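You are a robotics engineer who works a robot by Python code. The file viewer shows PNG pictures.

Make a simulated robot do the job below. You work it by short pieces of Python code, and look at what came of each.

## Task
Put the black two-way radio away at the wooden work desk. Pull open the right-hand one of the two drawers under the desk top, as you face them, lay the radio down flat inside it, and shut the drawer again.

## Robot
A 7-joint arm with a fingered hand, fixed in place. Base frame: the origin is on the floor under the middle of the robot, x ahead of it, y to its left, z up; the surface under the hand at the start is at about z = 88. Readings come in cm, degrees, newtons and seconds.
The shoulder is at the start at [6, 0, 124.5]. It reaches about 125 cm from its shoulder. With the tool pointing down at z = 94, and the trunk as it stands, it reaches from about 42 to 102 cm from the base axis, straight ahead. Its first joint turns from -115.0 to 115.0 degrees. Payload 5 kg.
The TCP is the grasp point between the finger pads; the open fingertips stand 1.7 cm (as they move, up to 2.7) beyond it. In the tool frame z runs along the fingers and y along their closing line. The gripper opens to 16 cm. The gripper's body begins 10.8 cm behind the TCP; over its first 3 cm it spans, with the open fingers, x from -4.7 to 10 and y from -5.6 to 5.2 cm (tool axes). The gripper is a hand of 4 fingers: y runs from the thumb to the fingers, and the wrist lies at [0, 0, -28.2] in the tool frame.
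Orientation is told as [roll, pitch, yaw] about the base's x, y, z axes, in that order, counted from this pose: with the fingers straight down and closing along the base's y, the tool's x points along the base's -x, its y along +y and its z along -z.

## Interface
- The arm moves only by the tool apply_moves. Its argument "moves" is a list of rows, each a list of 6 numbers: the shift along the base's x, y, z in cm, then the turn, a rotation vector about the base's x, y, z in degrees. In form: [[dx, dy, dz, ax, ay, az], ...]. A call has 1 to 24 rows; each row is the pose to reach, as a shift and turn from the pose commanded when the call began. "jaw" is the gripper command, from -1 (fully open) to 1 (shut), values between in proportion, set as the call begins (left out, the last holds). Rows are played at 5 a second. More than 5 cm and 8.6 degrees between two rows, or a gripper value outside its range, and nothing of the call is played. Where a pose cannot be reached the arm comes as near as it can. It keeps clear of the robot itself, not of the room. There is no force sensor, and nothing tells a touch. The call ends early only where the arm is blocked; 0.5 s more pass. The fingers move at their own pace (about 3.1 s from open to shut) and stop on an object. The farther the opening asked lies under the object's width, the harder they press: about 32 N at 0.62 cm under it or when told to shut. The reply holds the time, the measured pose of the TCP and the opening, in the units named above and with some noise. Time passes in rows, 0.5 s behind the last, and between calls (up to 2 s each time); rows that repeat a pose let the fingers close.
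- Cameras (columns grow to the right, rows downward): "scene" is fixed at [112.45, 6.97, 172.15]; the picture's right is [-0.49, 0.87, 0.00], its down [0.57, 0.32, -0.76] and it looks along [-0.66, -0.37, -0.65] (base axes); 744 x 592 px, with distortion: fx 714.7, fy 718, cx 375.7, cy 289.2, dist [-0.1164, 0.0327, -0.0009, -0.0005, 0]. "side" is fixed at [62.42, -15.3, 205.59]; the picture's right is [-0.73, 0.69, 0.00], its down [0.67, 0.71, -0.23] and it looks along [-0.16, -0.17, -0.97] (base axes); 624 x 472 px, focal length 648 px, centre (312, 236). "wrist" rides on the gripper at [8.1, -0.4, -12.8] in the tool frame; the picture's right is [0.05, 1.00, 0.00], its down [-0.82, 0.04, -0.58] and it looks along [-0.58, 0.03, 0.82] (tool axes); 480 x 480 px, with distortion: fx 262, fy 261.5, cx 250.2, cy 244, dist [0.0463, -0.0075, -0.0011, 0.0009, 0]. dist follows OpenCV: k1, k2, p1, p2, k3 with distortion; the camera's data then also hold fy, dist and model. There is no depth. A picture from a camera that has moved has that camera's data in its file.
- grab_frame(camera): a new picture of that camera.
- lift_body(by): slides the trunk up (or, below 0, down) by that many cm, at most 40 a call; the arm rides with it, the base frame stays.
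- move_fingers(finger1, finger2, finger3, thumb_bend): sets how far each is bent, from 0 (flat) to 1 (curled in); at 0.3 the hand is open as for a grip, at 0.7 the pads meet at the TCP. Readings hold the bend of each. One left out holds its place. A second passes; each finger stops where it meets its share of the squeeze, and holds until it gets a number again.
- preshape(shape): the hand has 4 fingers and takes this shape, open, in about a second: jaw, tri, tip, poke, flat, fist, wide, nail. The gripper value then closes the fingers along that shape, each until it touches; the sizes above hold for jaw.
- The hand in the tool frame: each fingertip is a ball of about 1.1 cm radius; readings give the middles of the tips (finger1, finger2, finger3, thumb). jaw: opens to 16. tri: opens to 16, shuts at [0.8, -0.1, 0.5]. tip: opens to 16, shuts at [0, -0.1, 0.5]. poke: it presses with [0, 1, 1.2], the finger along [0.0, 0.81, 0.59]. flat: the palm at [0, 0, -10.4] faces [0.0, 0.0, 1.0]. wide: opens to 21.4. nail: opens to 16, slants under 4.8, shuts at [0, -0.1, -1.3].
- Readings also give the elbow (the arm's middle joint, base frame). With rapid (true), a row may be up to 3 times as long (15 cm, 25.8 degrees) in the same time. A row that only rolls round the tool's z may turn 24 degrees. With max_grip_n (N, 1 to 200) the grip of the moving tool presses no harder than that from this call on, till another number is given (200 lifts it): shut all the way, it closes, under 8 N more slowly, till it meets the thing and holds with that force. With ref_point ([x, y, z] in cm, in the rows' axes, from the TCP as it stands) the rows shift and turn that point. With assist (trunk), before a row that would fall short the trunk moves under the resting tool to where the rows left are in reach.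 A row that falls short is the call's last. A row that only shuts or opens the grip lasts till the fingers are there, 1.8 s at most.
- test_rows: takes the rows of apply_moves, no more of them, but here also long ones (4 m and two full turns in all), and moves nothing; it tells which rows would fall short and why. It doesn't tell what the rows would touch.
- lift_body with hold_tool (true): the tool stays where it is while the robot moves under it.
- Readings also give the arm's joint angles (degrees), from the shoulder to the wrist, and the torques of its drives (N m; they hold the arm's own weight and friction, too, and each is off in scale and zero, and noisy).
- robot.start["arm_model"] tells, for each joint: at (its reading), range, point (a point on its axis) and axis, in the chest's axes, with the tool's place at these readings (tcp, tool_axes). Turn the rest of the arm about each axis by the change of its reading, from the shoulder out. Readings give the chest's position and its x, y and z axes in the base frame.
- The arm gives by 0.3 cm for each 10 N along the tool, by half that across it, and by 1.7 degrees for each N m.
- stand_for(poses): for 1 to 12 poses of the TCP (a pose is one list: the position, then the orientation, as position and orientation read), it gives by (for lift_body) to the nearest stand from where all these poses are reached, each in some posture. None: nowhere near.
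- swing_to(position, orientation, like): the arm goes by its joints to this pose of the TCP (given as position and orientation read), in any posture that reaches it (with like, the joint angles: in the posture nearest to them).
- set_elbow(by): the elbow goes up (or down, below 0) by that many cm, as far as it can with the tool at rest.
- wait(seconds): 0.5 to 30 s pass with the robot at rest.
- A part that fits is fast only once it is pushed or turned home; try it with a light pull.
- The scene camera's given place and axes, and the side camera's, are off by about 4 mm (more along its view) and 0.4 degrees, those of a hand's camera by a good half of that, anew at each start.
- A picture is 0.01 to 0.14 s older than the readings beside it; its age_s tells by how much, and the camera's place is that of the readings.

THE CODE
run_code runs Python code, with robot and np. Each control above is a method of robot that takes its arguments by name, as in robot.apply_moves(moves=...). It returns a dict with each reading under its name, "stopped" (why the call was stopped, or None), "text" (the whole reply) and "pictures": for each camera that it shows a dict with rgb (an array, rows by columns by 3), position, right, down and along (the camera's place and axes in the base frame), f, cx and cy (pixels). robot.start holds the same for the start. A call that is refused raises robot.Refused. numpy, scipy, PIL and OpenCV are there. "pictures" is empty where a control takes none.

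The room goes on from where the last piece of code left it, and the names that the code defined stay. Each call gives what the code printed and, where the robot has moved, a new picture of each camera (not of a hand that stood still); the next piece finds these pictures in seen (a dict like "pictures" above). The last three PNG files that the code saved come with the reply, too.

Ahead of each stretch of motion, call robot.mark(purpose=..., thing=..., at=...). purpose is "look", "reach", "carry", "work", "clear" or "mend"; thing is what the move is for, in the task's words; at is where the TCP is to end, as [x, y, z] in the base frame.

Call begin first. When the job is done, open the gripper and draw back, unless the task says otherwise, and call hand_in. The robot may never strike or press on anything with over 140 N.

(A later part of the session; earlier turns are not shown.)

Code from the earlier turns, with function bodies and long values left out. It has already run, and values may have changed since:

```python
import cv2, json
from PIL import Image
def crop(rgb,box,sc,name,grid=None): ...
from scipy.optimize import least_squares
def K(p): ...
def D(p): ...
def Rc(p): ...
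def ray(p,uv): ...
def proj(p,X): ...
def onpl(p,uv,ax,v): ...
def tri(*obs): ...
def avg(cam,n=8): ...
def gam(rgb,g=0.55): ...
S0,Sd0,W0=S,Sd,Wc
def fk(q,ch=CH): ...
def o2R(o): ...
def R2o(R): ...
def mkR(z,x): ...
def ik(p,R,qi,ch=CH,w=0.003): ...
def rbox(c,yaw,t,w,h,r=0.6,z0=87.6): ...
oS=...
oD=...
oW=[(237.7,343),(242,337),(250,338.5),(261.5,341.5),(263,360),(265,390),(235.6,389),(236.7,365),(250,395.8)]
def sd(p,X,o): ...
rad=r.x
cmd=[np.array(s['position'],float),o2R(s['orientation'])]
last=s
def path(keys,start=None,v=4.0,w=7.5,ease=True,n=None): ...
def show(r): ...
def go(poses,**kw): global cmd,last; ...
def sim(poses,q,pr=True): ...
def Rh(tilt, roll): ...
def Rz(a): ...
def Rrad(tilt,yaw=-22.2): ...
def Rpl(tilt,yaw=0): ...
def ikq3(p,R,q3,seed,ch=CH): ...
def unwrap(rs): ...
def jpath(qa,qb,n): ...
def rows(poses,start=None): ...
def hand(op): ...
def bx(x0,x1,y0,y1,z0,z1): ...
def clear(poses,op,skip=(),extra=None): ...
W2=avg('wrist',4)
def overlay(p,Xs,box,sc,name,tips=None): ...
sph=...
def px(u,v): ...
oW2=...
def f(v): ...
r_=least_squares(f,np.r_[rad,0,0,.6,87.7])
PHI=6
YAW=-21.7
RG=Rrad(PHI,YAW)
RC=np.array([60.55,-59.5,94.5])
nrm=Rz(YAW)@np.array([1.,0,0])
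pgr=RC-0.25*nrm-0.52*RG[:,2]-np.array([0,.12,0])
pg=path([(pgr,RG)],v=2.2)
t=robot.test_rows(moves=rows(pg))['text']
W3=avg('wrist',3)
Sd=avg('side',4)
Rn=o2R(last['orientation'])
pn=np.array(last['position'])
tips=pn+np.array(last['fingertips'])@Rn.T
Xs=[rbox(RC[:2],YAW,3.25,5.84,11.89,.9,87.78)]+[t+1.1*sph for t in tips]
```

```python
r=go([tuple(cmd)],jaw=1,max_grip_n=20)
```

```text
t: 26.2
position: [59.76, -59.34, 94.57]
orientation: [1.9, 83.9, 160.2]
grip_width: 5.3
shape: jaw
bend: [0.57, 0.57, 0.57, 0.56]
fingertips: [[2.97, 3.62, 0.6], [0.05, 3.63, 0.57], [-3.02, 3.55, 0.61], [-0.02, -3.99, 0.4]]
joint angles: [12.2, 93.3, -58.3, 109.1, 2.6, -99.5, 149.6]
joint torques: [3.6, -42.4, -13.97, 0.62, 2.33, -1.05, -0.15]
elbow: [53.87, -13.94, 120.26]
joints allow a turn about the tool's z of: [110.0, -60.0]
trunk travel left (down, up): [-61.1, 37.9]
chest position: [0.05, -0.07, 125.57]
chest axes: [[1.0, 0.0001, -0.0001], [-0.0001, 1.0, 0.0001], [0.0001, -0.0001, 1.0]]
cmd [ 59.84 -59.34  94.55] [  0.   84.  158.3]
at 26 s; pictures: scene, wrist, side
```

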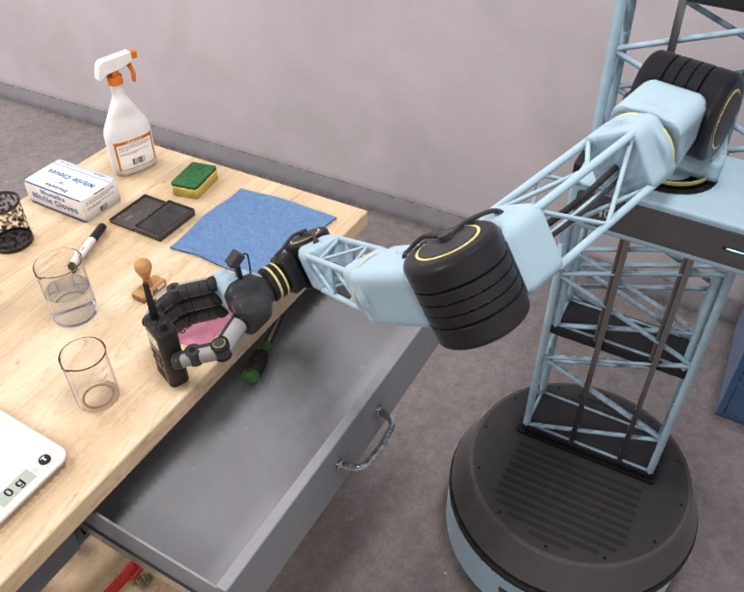

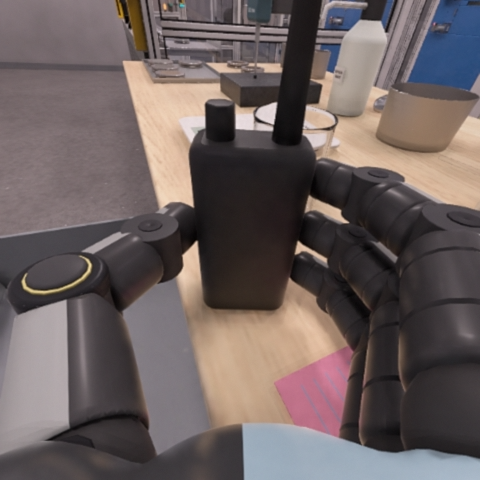

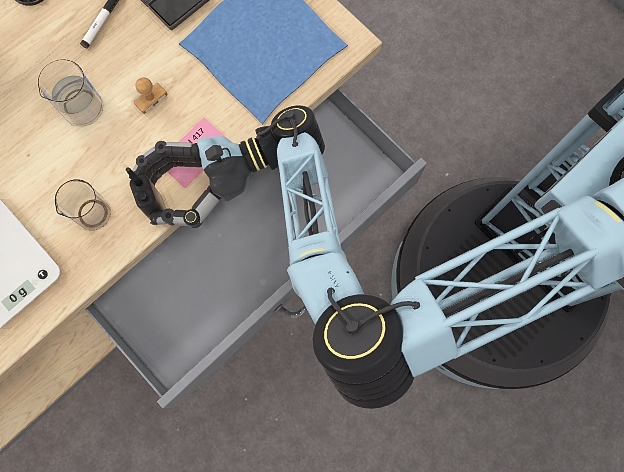

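```python
qa=np.array(last['joint angles']);CH=np.array([0,0,125.5])
Rn=o2R(last['orientation']);pn=np.array(last['position'])
# radio as spheres in the tool frame
def rs():
    out=[]
    for z in np.linspace(1.6,10.3,5):
        for y in(-1.3,1.3): out.append(np.r_[Rn.T@(np.r_[RC[:2],87.78]+Rz(YAW)@[0,y,z]-pn),1.65])
    for z in (13,15.5,17.6): out.append(np.r_[Rn.T@(np.r_[RC[:2],87.78]+Rz(YAW)@[0,-1.5,z]-pn),.6])
    return np.array(out)
EX=rs()
RP=Rpl(PHI);phov=np.array([57,-44.4,81.0])
for q3 in (-35,-20,-5):
    qb,e=ikq3(phov,RP,q3,[20,70,0,94,30,40,30],CH);print(qb,e)
    jp=[fk(qa+(qb-qa)*a,CH)[:2] for a in np.linspace(0,1,9)[1:]]
    for p,R in jp: print('   ',p,R[:,2],R[:,0])
    pc=path([([59.8,-58.3,97.5],RG),([59.5,-50,98],jp[1][1]),([58.5,-45,93],jp[4][1]),([57.3,-44.4,86],jp[6][1]),(phov,RP)],w=7.5,v=3.5)
    print(len(pc),clear(pc,5.4,skip=('radio',),extra=EX))
    if len(pc)<=24: print(robot.test_rows(moves=rows(pc))['text'])
```

```text
[ 14.93  65.43 -35.    94.08  46.23  40.89  17.66] 1.9021431048066766e-13
    [ 58.66 -65.87  93.98] [ 0.78 -0.61 -0.12] [0.25 0.12 0.96]
    [ 56.23 -70.64  92.78] [ 0.58 -0.79 -0.18] [0.46 0.14 0.88]
    [ 53.22 -72.91  90.53] [ 0.36 -0.89 -0.29] [0.67 0.03 0.74]
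    [ 50.62 -72.31  87.35] [ 0.15 -0.88 -0.44] [ 0.81 -0.15  0.56]
    [ 49.34 -68.75  83.82] [-0.02 -0.78 -0.63] [ 0.9  -0.29  0.33]
    [ 49.99 -62.49  80.88] [-0.12 -0.58 -0.8 ] [ 0.94 -0.33  0.1 ]
    [ 52.68 -54.1   79.6 ] [-0.14 -0.31 -0.94] [ 0.97 -0.22 -0.08]
    [ 57.  -44.4  81. ] [-0.1   0.   -0.99] [ 0.99  0.   -0.1 ]
23 {'top': (1.7, 0, 21), 'front': (3.5, 22, 14), 'handle': (6.7, 22, 13), 'floor': (6.0, 22, 22), 'beaker': (5.2, 0, 21), 'stamp': (11.2, 0, 1), 'sdrv': (7.8, 22, 0)}
every row is in reach
fingertips at the last pose, as now bent (base frame): [[59.9, -47.9, 80.2], [56.9, -47.9, 80.5], [53.9, -47.9, 80.8], [56.9, -40.3, 80.7]]
[ 25.13  60.68 -20.    94.08  25.03  34.43  32.34] 3.040665372297451e-12
    [ 58.33 -65.16  92.12] [ 0.79 -0.59 -0.16] [0.24 0.06 0.97]
    [ 56.16 -69.11  89.15] [ 0.61 -0.75 -0.25] [0.43 0.04 0.9 ]
    [ 53.87 -70.63  85.7 ] [ 0.42 -0.82 -0.39] [ 0.61 -0.06  0.79]
    [ 52.15 -69.54  82.19] [ 0.23 -0.8  -0.55] [ 0.77 -0.19  0.61]
    [ 51.53 -65.93  79.25] [ 0.08 -0.7  -0.71] [ 0.87 -0.3   0.39]
    [ 52.25 -60.14  77.62] [-0.02 -0.51 -0.86] [ 0.94 -0.31  0.16]
    [ 54.22 -52.73  78.03] [-0.08 -0.27 -0.96] [ 0.98 -0.21 -0.02]
    [ 57.  -44.4  81. ] [-0.1   0.   -0.99] [ 0.99  0.   -0.1 ]
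21 {'top': (1.7, 0, 21), 'front': (3.5, 20, 14), 'handle': (6.7, 20, 13), 'floor': (6.0, 20, 22), 'beaker': (5.2, 0, 21), 'stamp': (11.2, 0, 1), 'sdrv': (7.8, 20, 0)}
every row is in reach
fingertips at the last pose, as now bent (base frame): [[59.9, -47.9, 80.2], [56.9, -47.9, 80.5], [53.9, -47.9, 80.8], [56.9, -40.3, 80.7]]
[35.86 58.62 -5.   94.08  1.   32.1  50.49] 2.0127487549548277e-13
    [ 57.69 -64.4   89.69] [ 0.79 -0.57 -0.2 ] [ 0.23 -0.03  0.97]
    [ 55.54 -67.14  84.64] [ 0.63 -0.7  -0.34] [ 0.4  -0.09  0.91]
    [ 53.86 -67.37  79.88] [ 0.46 -0.73 -0.5 ] [ 0.57 -0.19  0.8 ]
    [ 53.03 -65.31  76.12] [ 0.3  -0.68 -0.66] [ 0.72 -0.29  0.63]
    [ 53.18 -61.4   73.97] [ 0.17 -0.56 -0.81] [ 0.84 -0.35  0.42]
    [ 54.15 -56.22  73.93] [ 0.06 -0.4  -0.92] [ 0.92 -0.32  0.2 ]
    [ 55.59 -50.36  76.27] [-0.03 -0.2  -0.98] [ 0.98 -0.2   0.01]
    [ 57.  -44.4  81. ] [-0.1   0.   -0.99] [ 0.99 -0.   -0.1 ]
20 {'top': (1.7, 0, 21), 'front': (3.5, 19, 14), 'handle': (6.7, 19, 13), 'floor': (6.0, 19, 22), 'beaker': (5.1, 0, 21), 'stamp': (11.1, 0, 1), 'sdrv': (7.8, 19, 0)}
every row is in reach
fingertips at the last pose, as now bent (base frame): [[59.9, -47.9, 80.2], [56.9, -47.9, 80.5], [53.9, -47.9, 80.8], [56.9, -40.3, 80.7]]
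at 26 s; pictures: scene, wrist, side
```

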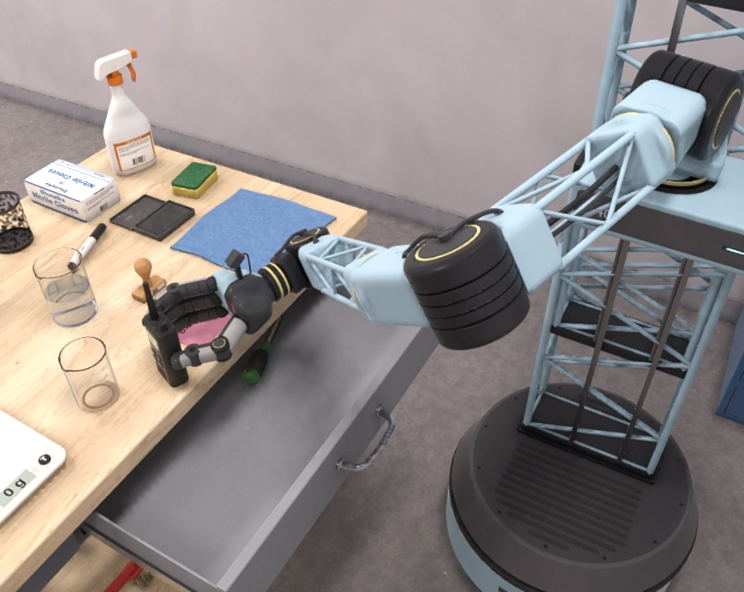

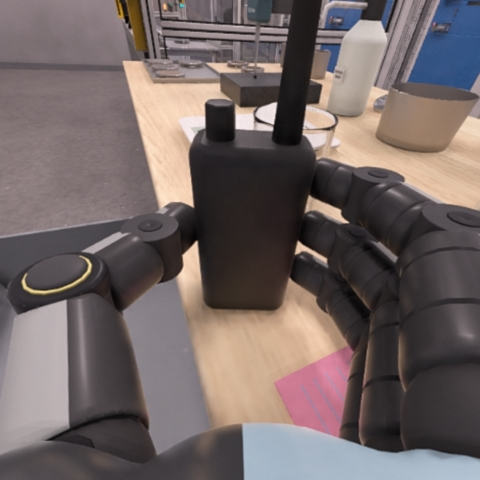

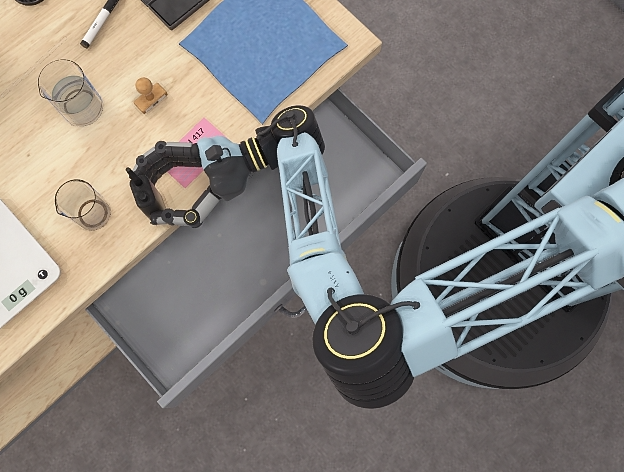

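```python
phov=np.array([57,-44.4,79.0])
qb,e=ikq3(np.array([57,-44.4,81.0]),RP,-20,[20,70,0,94,30,40,30],CH)
jp=[fk(qa+(qb-qa)*a,CH)[:2] for a in np.linspace(0,1,9)[1:]]
pc=path([([59.8,-58.8,97.5],RG),([59.5,-50,98.3],jp[1][1]),([58.5,-45,93],jp[4][1]),([57.3,-44.4,86],jp[6][1]),([57,-44.4,81],RP),(phov,RP)],w=7.5,v=3.3)
print(len(pc),clear(pc,5.4,skip=('radio',),extra=EX))
t=robot.test_rows(moves=rows(pc))['text'];print(t)
robot.mark(purpose="carry",thing="black two-way radio",at=[57,-44.4,74.9])
if t.startswith('every'): r=go(pc)
```

```text
22 {'top': (1.7, 0, 21), 'front': (2.7, 21, 14), 'handle': (5.8, 21, 13), 'floor': (4.0, 21, 22), 'beaker': (5.0, 0, 21), 'stamp': (10.9, 0, 1), 'sdrv': (6.9, 21, 1)}
every row is in reach
fingertips at the last pose, as now bent (base frame): [[59.9, -47.9, 78.2], [56.9, -47.9, 78.5], [53.9, -47.9, 78.8], [56.9, -40.3, 78.7]]
t: 31.0
position: [57.03, -44.31, 79.14]
orientation: [0.0, -6.2, -179.8]
grip_width: 5.25
shape: jaw
bend: [0.57, 0.57, 0.58, 0.56]
fingertips: [[2.97, 3.62, 0.6], [0.05, 3.63, 0.57], [-3.02, 3.55, 0.61], [-0.02, -3.99, 0.4]]
joint angles: [38.6, 60.4, -1.0, 93.2, -5.8, 31.3, 55.9]
joint torques: [4.43, -51.76, 1.38, -9.72, 0.51, 0.2, -0.22]
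elbow: [41.86, -28.43, 146.44]
joints allow a turn about the tool's z of: [160.0, -270.0]
trunk travel left (down, up): [-61.1, 37.9]
chest position: [0.05, 0.05, 125.72]
chest axes: [[1.0, -0.0001, -0.0002], [0.0001, 1.0, 0.0003], [0.0002, -0.0003, 1.0]]
cmd [ 57.  -44.4  79. ] [  0.  -6. 180.]
at 31 s; pictures: scene, wrist, side
```

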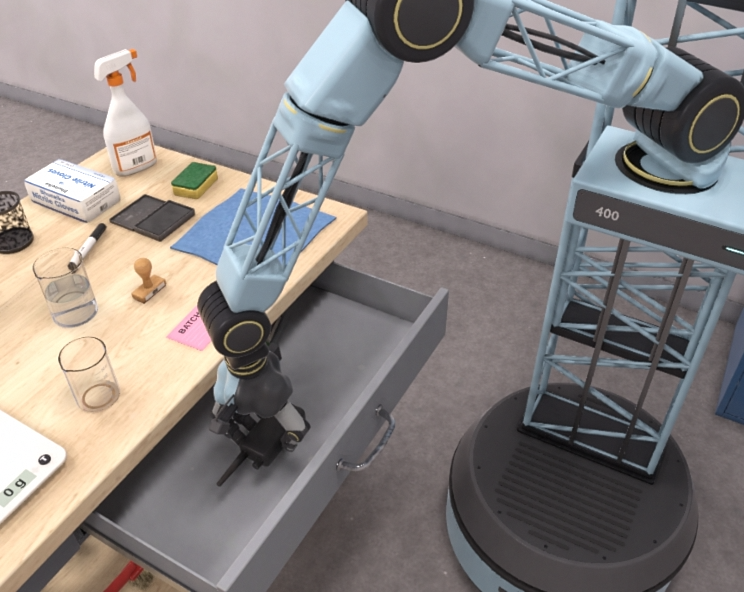

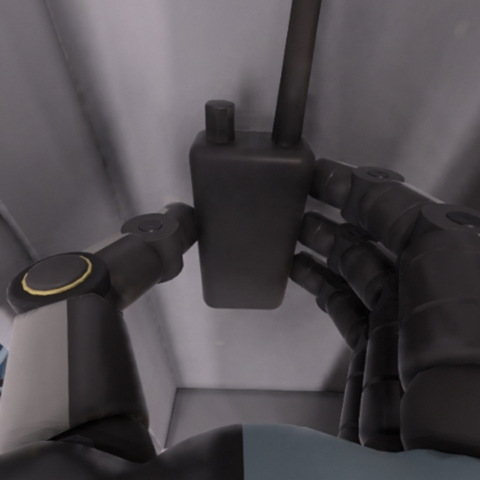

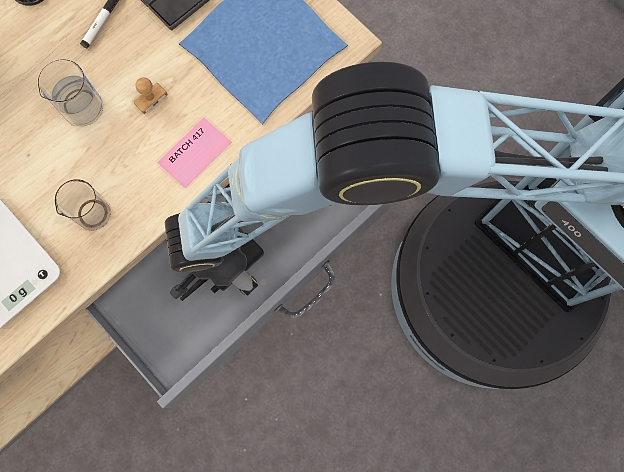

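```python
W4=avg('wrist',4);print(W4['position'])
crop(gam(W4['rgb']),(140,360,360,460),5,'a.png',10)
crop(gam(W4['rgb']),(0,0,200,260),4,'b.png',20)
for uv in [(177,388),(250,390),(335,391.5)]: print([onpl(W4,uv,0,x) for x in (16.1,16.5)])
for uv in [(177,388),(100,160),(60,40)]: print([onpl(W4,uv,1,y) for y in (-33.4,-33.7)])
```

```text
[ 66.55 -43.8   90.81]
[array([ 16.1 , -33.53,  72.73]), array([ 16.5 , -33.61,  72.88])]
[array([ 16.1 , -46.35,  72.8 ]), array([ 16.5 , -46.33,  72.95])]
[array([ 16.1 , -61.55,  72.58]), array([ 16.5 , -61.41,  72.72])]
[array([ 15.45, -33.4 ,  72.5 ]), array([ 16.92, -33.7 ,  73.03])]
[array([ 57.85, -33.4 ,  72.58]), array([ 58.1, -33.7,  73.1])]
[array([ 64.48, -33.4 ,  72.31]), array([ 64.54, -33.7 ,  72.85])]
at 31 s; pictures: a.png, b.png
```

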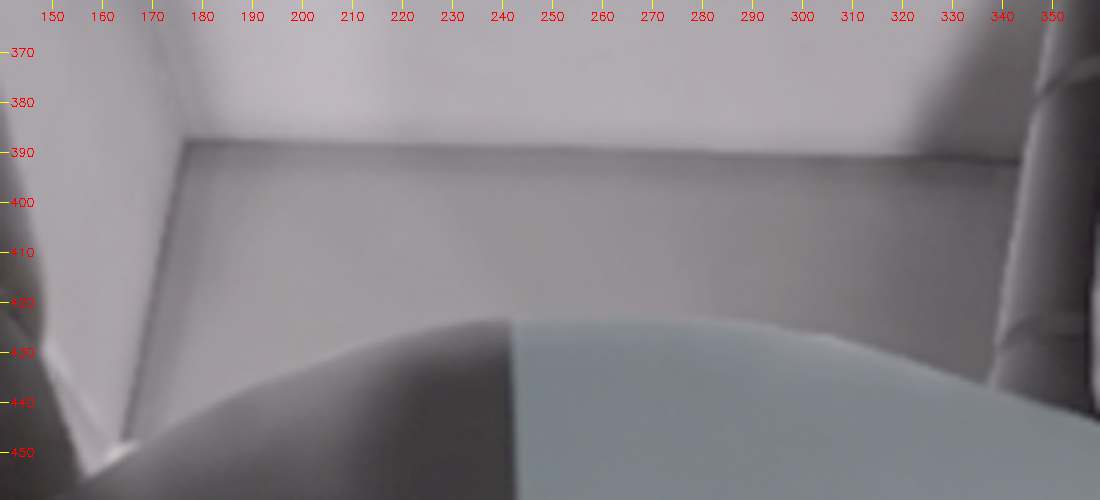

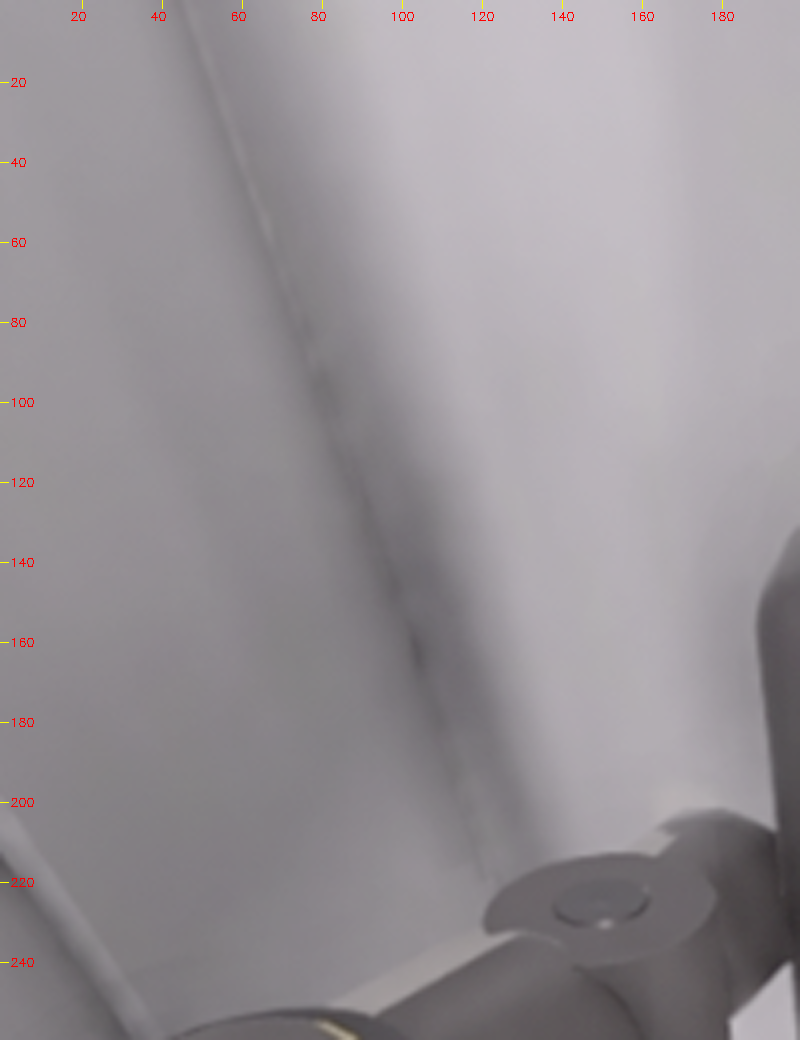

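```python
pd=[(np.array([57,y,z]),RP) for y,z in [(-44.45,78.2),(-44.5,77.1),(-44.55,76.2),(-44.6,75.55),(-44.6,75.1),(-44.6,74.85)]]
print(clear(pd,8,skip=('radio',),extra=EX))
r=go(pd)
```

```text
{'top': (2.8, 0, 2), 'front': (2.1, 0, 14), 'handle': (4.3, 5, 14), 'floor': (-0.1, 5, 22), 'beaker': (13.0, 0, 10), 'stamp': (23.1, 0, 2), 'sdrv': (4.6, 5, 1)}
t: 32.4
position: [56.89, -44.51, 75.28]
orientation: [0.1, -6.1, -179.9]
grip_width: 5.25
shape: jaw
bend: [0.57, 0.57, 0.58, 0.56]
fingertips: [[2.97, 3.62, 0.6], [0.05, 3.63, 0.57], [-3.02, 3.55, 0.61], [-0.02, -3.99, 0.4]]
joint angles: [38.6, 64.4, -1.3, 91.2, -5.5, 29.3, 55.7]
joint torques: [3.18, -48.17, 0.97, -7.91, 0.6, 0.12, 0.0]
elbow: [42.62, -29.31, 143.2]
joints allow a turn about the tool's z of: [160.0, -270.0]
trunk travel left (down, up): [-61.1, 37.9]
chest position: [0.04, 0.08, 125.72]
chest axes: [[1.0, 0.0, 0.0], [0.0, 1.0, 0.0001], [0.0, -0.0001, 1.0]]
cmd [ 57.   -44.6   74.85] [  0.  -6. 180.]
at 32 s; pictures: scene, wrist, side
```

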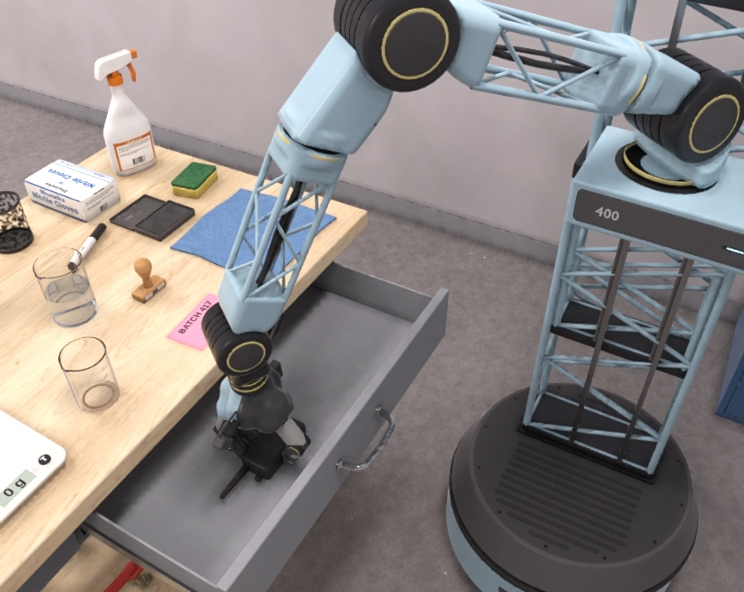

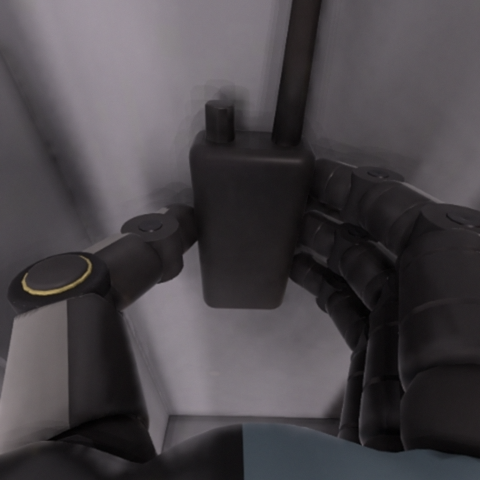

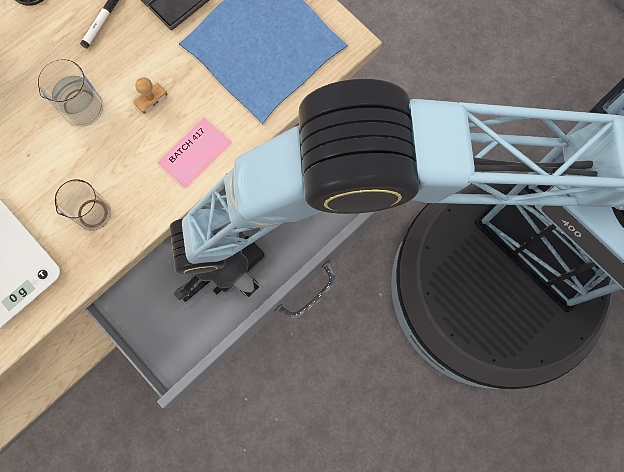

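```python
qa=np.array(last['joint angles'])
RH=Rh(84,180);XP=64.0
pfr=np.array([XP,-26.5,77.6])
for q3 in (-20,-5):
    qb,e=ikq3(pfr,RH,q3,[0,85,0,100,95,-60,10],CH);print(qb,e)
    jp=[fk(qa+(qb-qa)*a,CH)[:2] for a in np.linspace(0,1,9)[1:]]
    for p,R in jp: print('   ',p,R[:,2],R[:,0])
    pe=path([([57.2,-44.4,81],RP),([58,-42,89],jp[0][1]),([60,-33,92],jp[2][1]),([62.5,-25,86.5],jp[5][1]),([XP,-24.5,80],Rh(80,180)),(pfr,RH)],w=7.5,v=3.8)
    print(len(pe),clear(pe,8,skip=('radio',)))
    if len(pe)<=24: print(robot.test_rows(moves=rows(pe))['text'])
    print(robot.test_rows(moves=rows(pe[::2]+pe[-1:]+[(np.array([XP,y,77.4]),RH) for y in (-40,-50,-59,-48)]))['text'])
```

```text
[-18.78  87.4  -20.    91.16 110.33 -65.6   -8.29] 6.13197091021926e-09
    [ 64.48 -39.91  71.54] [ 0.06 -0.05 -1.  ] [1.   0.02 0.06]
    [ 70.32 -36.73  69.06] [ 0.19 -0.16 -0.97] [0.98 0.04 0.18]
    [ 74.13 -34.76  67.56] [ 0.27 -0.3  -0.91] [0.96 0.07 0.26]
    [ 75.79 -33.62  67.19] [ 0.3  -0.48 -0.82] [0.95 0.11 0.29]
    [ 75.37 -32.81  68.06] [ 0.29 -0.66 -0.7 ] [0.95 0.14 0.27]
    [ 73.05 -31.72  70.23] [ 0.23 -0.82 -0.53] [0.97 0.14 0.2 ]
    [ 69.14 -29.77  73.54] [ 0.13 -0.94 -0.33] [0.99 0.1  0.1 ]
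    [ 64.  -26.5  77.6] [-0.   -0.99 -0.1 ] [ 1. -0. -0.]
19 {'top': (2.8, 1, 10), 'front': (2.3, 0, 14), 'handle': (4.5, 0, 13), 'floor': (2.3, 0, 8), 'beaker': (12.5, 1, 10), 'stamp': (23.0, 1, 2), 'sdrv': (5.3, 0, 1)}
every row is in reach
fingertips at the last pose, as now bent (base frame): [[67.0, -27.3, 81.2], [64.0, -27.3, 81.2], [61.0, -27.3, 81.2], [64.0, -26.3, 73.7]]
every row is in reach
fingertips at the last pose, as now bent (base frame): [[67.0, -48.8, 81.0], [64.0, -48.8, 81.0], [61.0, -48.8, 81.0], [64.0, -47.8, 73.5]]
[ -5.82  84.53  -5.    91.16  96.24 -79.48  -4.87] 2.4511517805797075e-10
    [ 65.49 -40.38  71.99] [ 0.09 -0.06 -0.99] [1.   0.03 0.09]
    [ 72.2  -37.47  70.14] [ 0.25 -0.16 -0.95] [0.97 0.05 0.25]
    [ 76.56 -35.62  69.21] [ 0.35 -0.31 -0.88] [0.93 0.08 0.35]
    [ 78.37 -34.47  69.09] [ 0.39 -0.48 -0.79] [0.92 0.11 0.38]
    [ 77.64 -33.54  69.8 ] [ 0.36 -0.66 -0.66] [0.92 0.14 0.36]
    [ 74.65 -32.25  71.43] [ 0.27 -0.82 -0.51] [0.95 0.14 0.28]
    [ 69.88 -30.05  74.05] [ 0.15 -0.94 -0.32] [0.98 0.1  0.15]
    [ 64.  -26.5  77.6] [ 0.   -0.99 -0.1 ] [ 1.  0. -0.]
19 {'top': (2.9, 1, 10), 'front': (2.3, 0, 14), 'handle': (4.5, 0, 13), 'floor': (2.3, 0, 8), 'beaker': (12.5, 1, 10), 'stamp': (23.0, 1, 2), 'sdrv': (5.3, 0, 1)}
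every row is in reach
fingertips at the last pose, as now bent (base frame): [[67.0, -27.3, 81.2], [64.0, -27.3, 81.2], [61.0, -27.3, 81.2], [64.0, -26.3, 73.7]]
every row is in reach
fingertips at the last pose, as now bent (base frame): [[67.0, -48.8, 81.0], [64.0, -48.8, 81.0], [61.0, -48.8, 81.0], [64.0, -47.8, 73.5]]
at 32 s; pictures: scene, wrist, side
```

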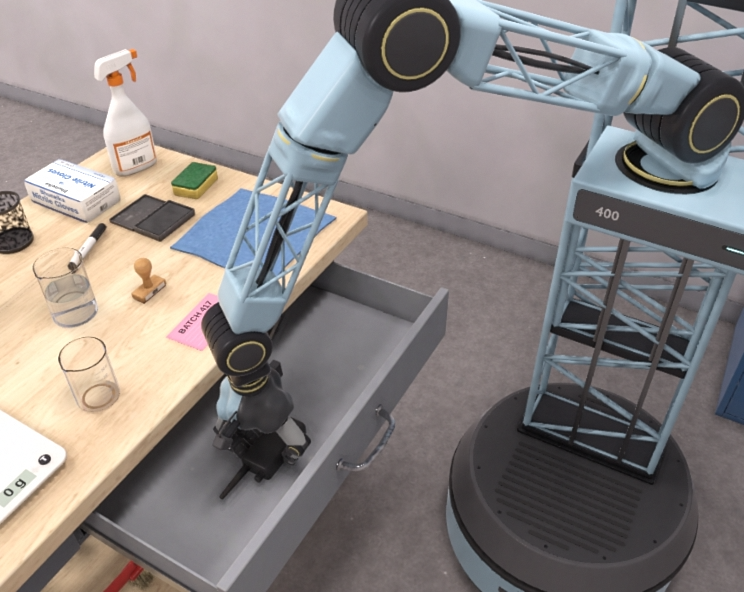

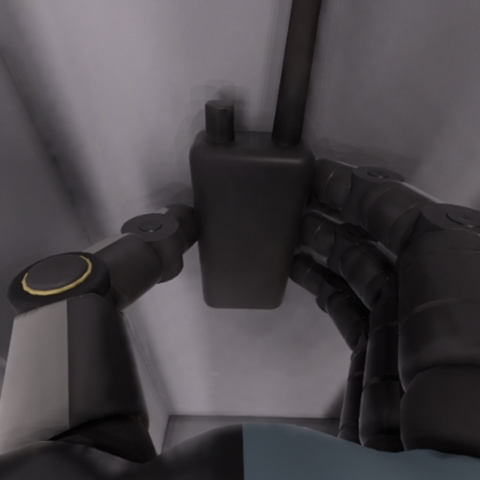

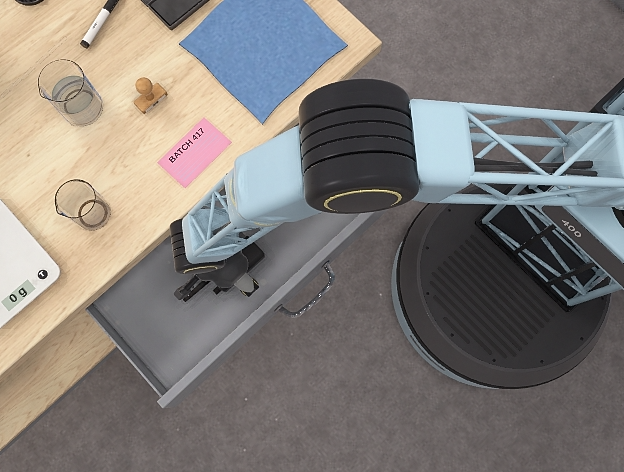

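```python
qb,e=ikq3(pfr,RH,-15,[0,85,0,100,95,-60,10],CH)
jp=[fk(qa+(qb-qa)*a,CH)[:2] for a in np.linspace(0,1,9)[1:]]
robot.mark(purpose="clear",thing="black two-way radio",at=[58,-42,89])
pe=[tuple(cmd)]+path([([57.2,-44.5,81],RP),([58,-42,89],jp[0][1])],w=7,v=3.3)
print(len(pe),clear(pe,8,skip=('radio',)))
r=go(pe,jaw=0.0)
```

```text
8 {'top': (2.7, 3, 1), 'front': (2.3, 2, 14), 'handle': (4.3, 0, 14), 'floor': (0.3, 0, 8), 'beaker': (12.4, 3, 10), 'stamp': (22.9, 2, 2), 'sdrv': (4.6, 0, 1)}
t: 35.6
position: [58.26, -41.57, 89.16]
orientation: [3.0, 3.8, -178.7]
grip_width: 7.95
shape: jaw
bend: [0.5, 0.5, 0.5, 0.5]
fingertips: [[3.09, 5.0, 0.67], [0.03, 4.99, 0.59], [-2.98, 4.96, 0.6], [0.05, -5.26, 0.39]]
joint angles: [40.6, 47.4, 2.5, 105.7, -4.6, 22.2, 54.0]
joint torques: [5.45, -43.92, 1.54, -9.61, 0.52, -0.3, -0.09]
elbow: [36.06, -25.66, 156.43]
joints allow a turn about the tool's z of: [170.0, -280.0]
trunk travel left (down, up): [-61.1, 37.9]
chest position: [0.07, 0.08, 125.73]
chest axes: [[1.0, 0.0, -0.0003], [0.0, 1.0, 0.0001], [0.0003, -0.0001, 1.0]]
cmd [ 58. -42.  89.] [   3.14    3.96 -178.7 ]
at 36 s; pictures: scene, wrist, side
```

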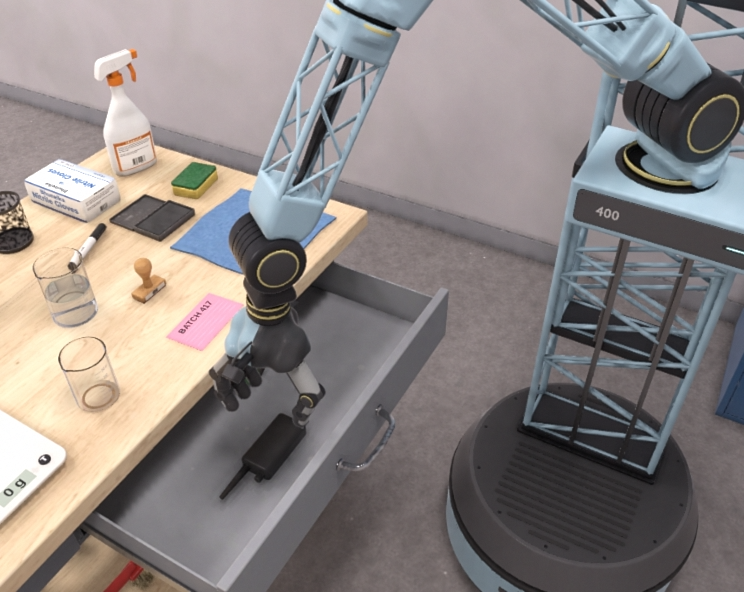

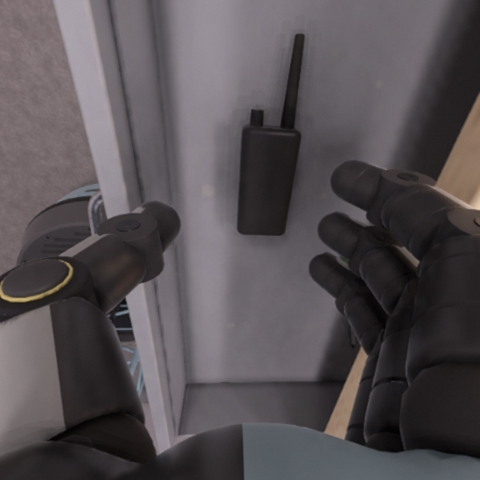

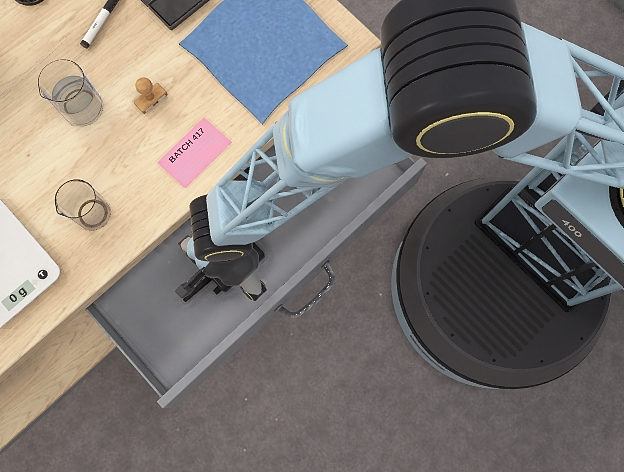

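```python
pfr=np.array([XP,-28.3,77.4])
pe=path([([60,-33,90.5],jp[2][1]),([62.5,-25.8,85],jp[5][1]),([XP,-25.8,79.3],Rh(80,180)),(pfr,RH)],w=7.5,v=3.6)
ops=[max(0,8-1.0*i) for i in range(len(pe))]
print(len(pe),clear(pe,ops,skip=('radio',)))
t=robot.test_rows(moves=rows(pe))['text'];print(t)
robot.mark(purpose="reach",thing="front of the right-hand drawer",at=[XP,-30,77.4])
if t.startswith('every'): r=go(pe,jaw=1)
```

```text
15 {'top': (7.8, 0, 1), 'front': (1.9, 14, 0), 'handle': (2.9, 14, 0), 'floor': (4.7, 14, 12), 'beaker': (16.3, 0, 9), 'stamp': (27.2, 0, 1), 'sdrv': (15.8, 0, 0)}
every row is in reach
fingertips at the last pose, as now bent (base frame): [[67.0, -29.3, 82.5], [64.0, -29.3, 82.4], [61.0, -29.3, 82.4], [64.0, -28.0, 72.2]]
t: 39.2
position: [64.06, -28.26, 77.53]
orientation: [83.8, 0.0, 179.9]
grip_width: 0.0
shape: jaw
bend: [0.72, 0.71, 0.72, 0.7]
fingertips: [[2.97, 0.51, 0.53], [0.03, 0.78, 0.64], [-3.06, 0.44, 0.58], [-0.02, -1.22, 0.45]]
joint angles: [-20.0, 87.4, -23.5, 92.3, 111.8, -61.9, -9.0]
joint torques: [3.5, -46.94, -8.5, -0.91, 0.32, -2.18, -0.06]
elbow: [53.48, 15.64, 122.7]
joints allow a turn about the tool's z of: [190.0, -160.0]
trunk travel left (down, up): [-61.1, 37.9]
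chest position: [-0.03, 0.03, 124.47]
chest axes: [[1.0, 0.0001, -0.0002], [-0.0001, 1.0, -0.0001], [0.0002, 0.0001, 1.0]]
cmd [ 64.  -28.3  77.4] [ 84.   0. 180.]
at 39 s; pictures: scene, wrist, side
```

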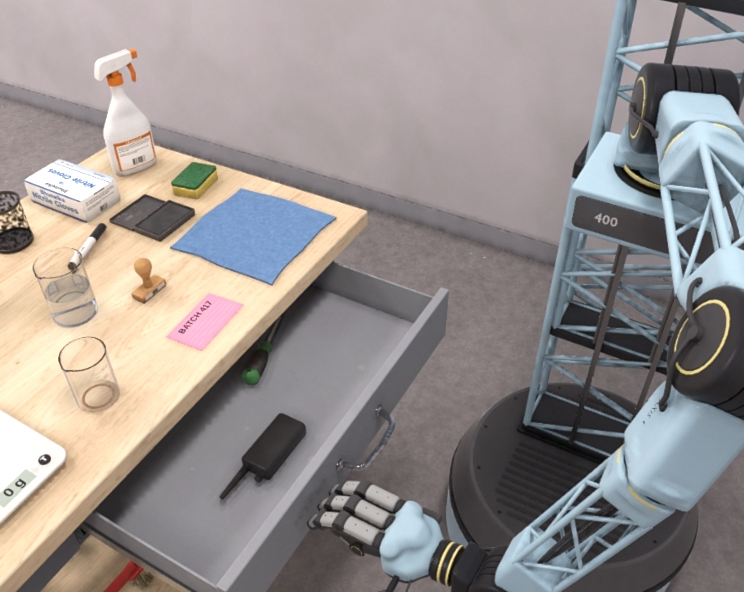

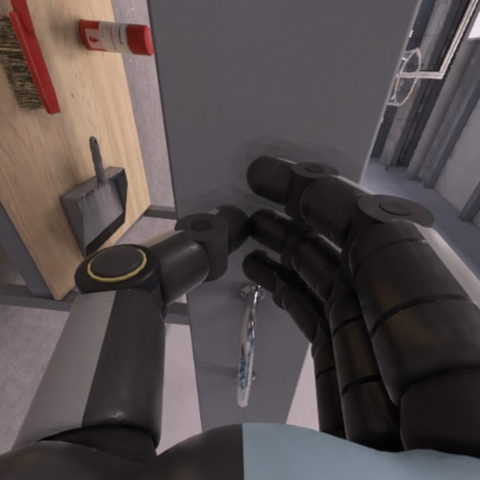

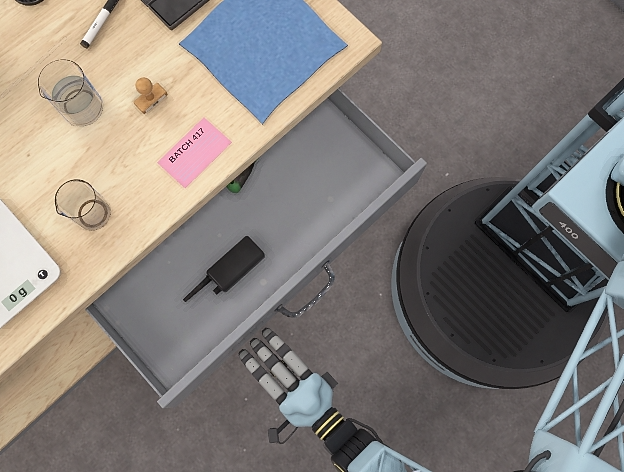

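```python
st=np.array([.7,.8,.8,1.1,1.6,2.1,2.4,2.5,2.5,2.5,2.5,2.4,2.2,1.8,1.4,1.0,.7,.5,.3]);ys=-28.3-np.cumsum(st)
zs=np.r_[76.9,76.4,np.full(len(st)-2,76.3)]
pp=[(np.array([XP,y,z]),RH) for y,z in zip(ys,zs)]
print(ys[-1],clear(pp,0,skip=('radio','front','handle','floor','sdrv')))
t=robot.test_rows(moves=rows(pp))['text'];print(t)
robot.mark(purpose="work",thing="right-hand drawer",at=[XP,float(ys[-1]),76.3])
if t.startswith('every'): r=go(pp)
```

```text
-58.099999999999994 {'top': (1.7, 18, 2), 'beaker': (8.4, 18, 9), 'stamp': (20.2, 18, 0)}
every row is in reach
fingertips at the last pose, as now bent (base frame): [[67.0, -58.5, 76.9], [64.0, -58.7, 77.1], [61.0, -58.6, 76.9], [64.0, -58.2, 75.2]]
t: 43.4
position: [63.96, -58.27, 76.4]
orientation: [83.8, -0.1, 179.9]
grip_width: 0.0
shape: jaw
bend: [0.75, 0.7, 0.75, 0.73]
fingertips: [[3.04, -0.34, 0.21], [0.02, 1.03, 0.66], [-3.08, -0.3, 0.12], [-0.02, -0.66, 0.11]]
joint angles: [0.5, 95.8, -37.2, 79.5, 98.4, -47.4, -7.6]
joint torques: [3.93, -48.24, -12.86, -2.92, 0.21, -1.98, 0.03]
elbow: [55.39, -3.23, 116.16]
joints allow a turn about the tool's z of: [190.0, -160.0]
trunk travel left (down, up): [-60.0, 39.0]
chest position: [-0.03, 0.01, 124.47]
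chest axes: [[1.0, -0.0004, -0.0001], [0.0004, 1.0, 0.0001], [0.0001, -0.0001, 1.0]]
cmd [ 64.  -58.1  76.3] [ 84.   0. 180.]
at 43 s; pictures: scene, wrist, side
```

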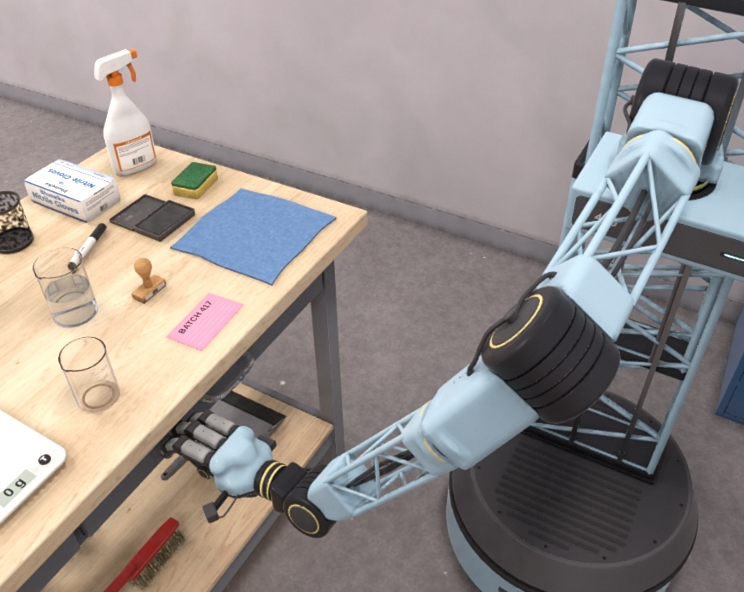

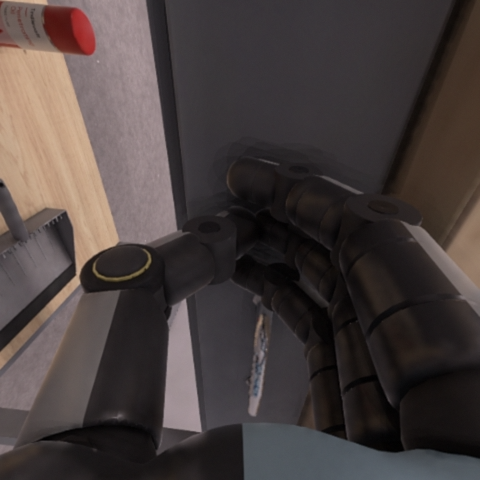

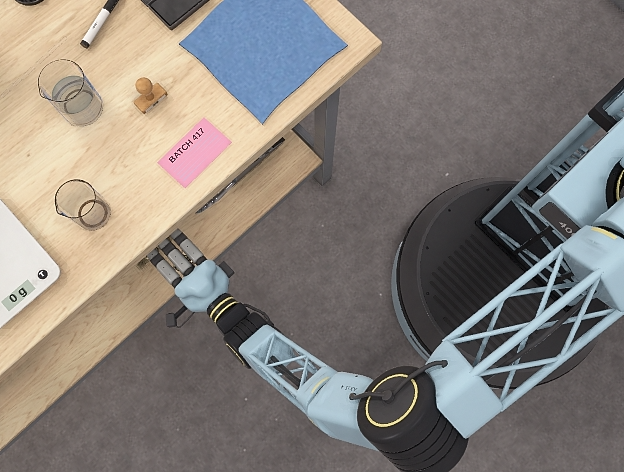

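```python
S=avg('scene',8);Sd=avg('side',8)
def pair(a,b,box,sc,name):
    x0,y0,x1,y1=box
    ims=[cv2.resize(gam(p['rgb'])[y0:y1,x0:x1],None,fx=sc,fy=sc,interpolation=cv2.INTER_CUBIC) for p in(a,b)]
    Image.fromarray(np.hstack(ims)).save(name)
pair(S0,S,(60,510,110,560),10,'a.png');pair(Sd0,Sd,(188,168,248,220),9,'b.png');pair(S0,S,(295,255,345,310),10,'c.png')
def prof(p,x,z,ys):
    u=proj(p,[[x,y,z] for y in ys]).astype(np.float32);g=p['rgb'].astype(np.float32).mean(2)
    return cv2.remap(g,u[None,:,0],u[None,:,1],cv2.INTER_LINEAR)[0]
ys_=np.arange(-61.5,-58,.02)
for x in (25,30,35,77,80):
    o=[]
    for p in (S0,S):
        v=np.mean([prof(p,x+d,71.8,ys_) for d in np.linspace(-1.5,1.5,9)],0);g=np.abs(np.gradient(v));m=g>g.max()*.4;o.append((ys_[m]*g[m]).sum()/g[m].sum())
    print(x,np.array(o),round(o[1]-o[0],2))
```

```text
25 [-60.9 -60.9] -0.0
30 [-60.87 -60.87] -0.0
35 [-60.84 -60.84] 0.0
77 [-60.58 -60.58] -0.0
80 [-60.56 -60.56] 0.01
at 43 s; pictures: a.png, b.png, c.png
```

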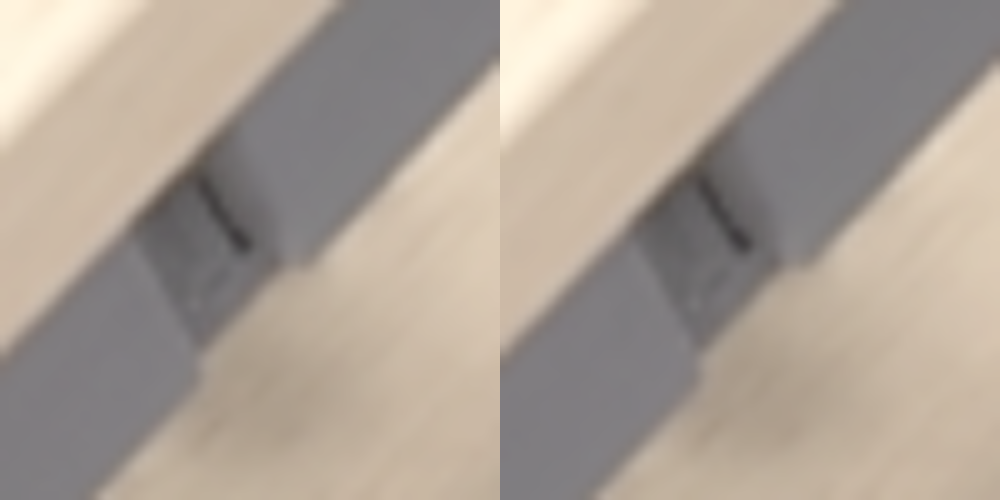

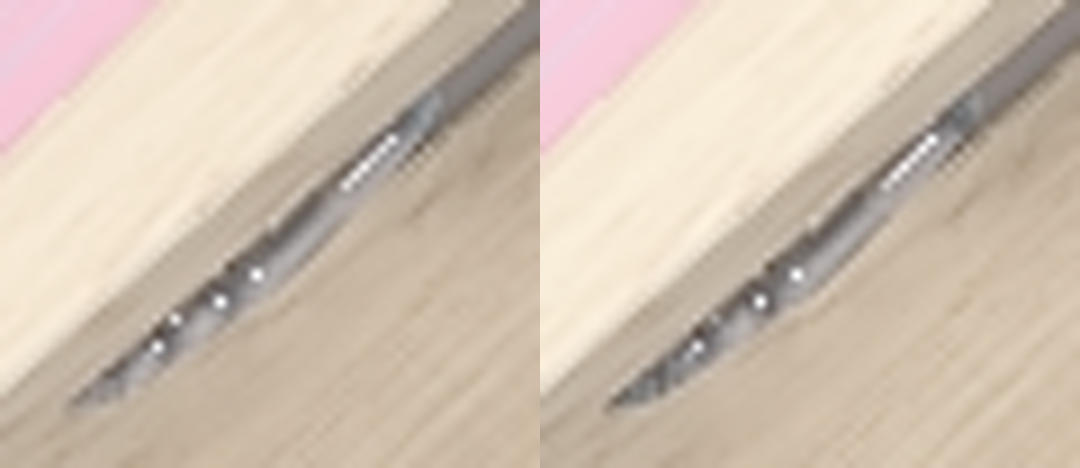

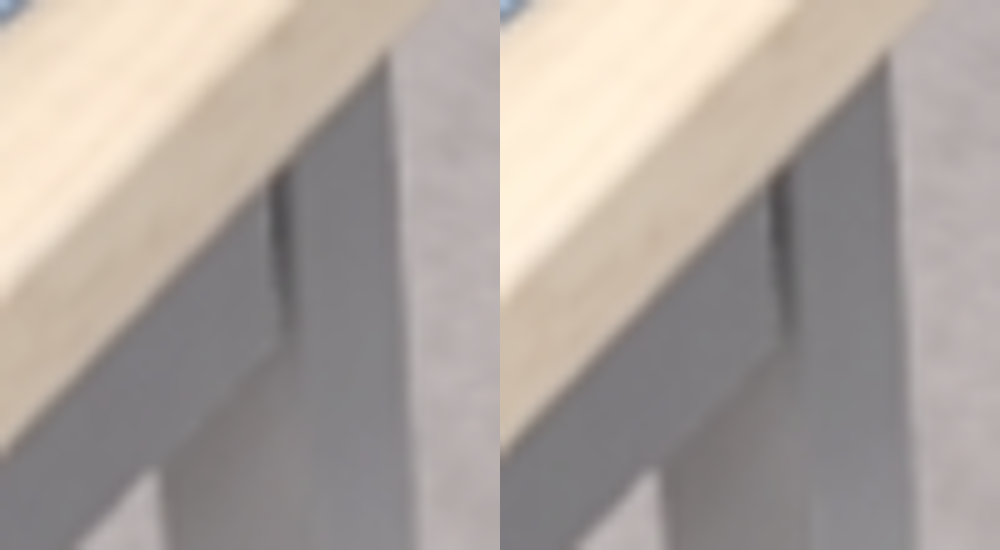

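```python
st=np.array([1.5,2.5,2.8,2.6,2.3,2,1.7,1.4,1.1,.8,.6,.4,.3]);ys=-58.1+np.cumsum(st)
zs=76.3+np.clip(ys+52,0,None)*.25
pp=[(np.array([XP,y,z]),RH) for y,z in zip(ys,zs)]
print(clear(pp,[min(16,1.05*(i+2.5)) for i in range(len(pp))],skip=('radio','front','handle','floor','sdrv')))
robot.mark(purpose="clear",thing="right-hand drawer",at=[XP,float(ys[-1]),float(zs[-1])])
r=go(pp,jaw=-1)
S=avg('scene',6);Sd=avg('side',6)
for x in (25,35,80):
    o=[]
    for p in (S0,S):
        v=np.mean([prof(p,x+d,71.8,ys_) for d in np.linspace(-1.5,1.5,9)],0);g=np.abs(np.gradient(v));m=g>g.max()*.4;o.append((ys_[m]*g[m]).sum()/g[m].sum())
    print(x,round(o[1]-o[0],2))
pair(S0,S,(0,30,380,592),1.5,'a.png')
```

```text
{'top': (1.5, 0, 1), 'beaker': (8.9, 0, 9), 'stamp': (20.7, 0, 0)}
t: 46.5
position: [64.04, -37.83, 79.95]
orientation: [83.8, 0.0, 179.8]
grip_width: 16.03
shape: jaw
bend: [0.3, 0.3, 0.3, 0.28]
fingertips: [[3.02, 9.11, 0.56], [0.01, 9.04, 0.62], [-2.98, 9.09, 0.71], [0.01, -9.28, 0.42]]
joint angles: [-15.1, 88.2, -29.2, 92.7, 106.7, -55.5, -7.6]
joint torques: [3.42, -46.64, -10.75, -2.17, 0.46, -2.18, 0.13]
elbow: [54.62, 10.88, 123.16]
joints allow a turn about the tool's z of: [200.0, -160.0]
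trunk travel left (down, up): [-60.0, 39.0]
chest position: [-0.01, -0.01, 125.28]
chest axes: [[1.0, 0.0, -0.0002], [0.0, 1.0, 0.0], [0.0002, 0.0, 1.0]]
cmd [ 64.   -38.1   79.77] [ 84.   0. 180.]
25 -0.0
35 0.0
80 0.01
at 47 s; pictures: scene, wrist, side, a.png
```

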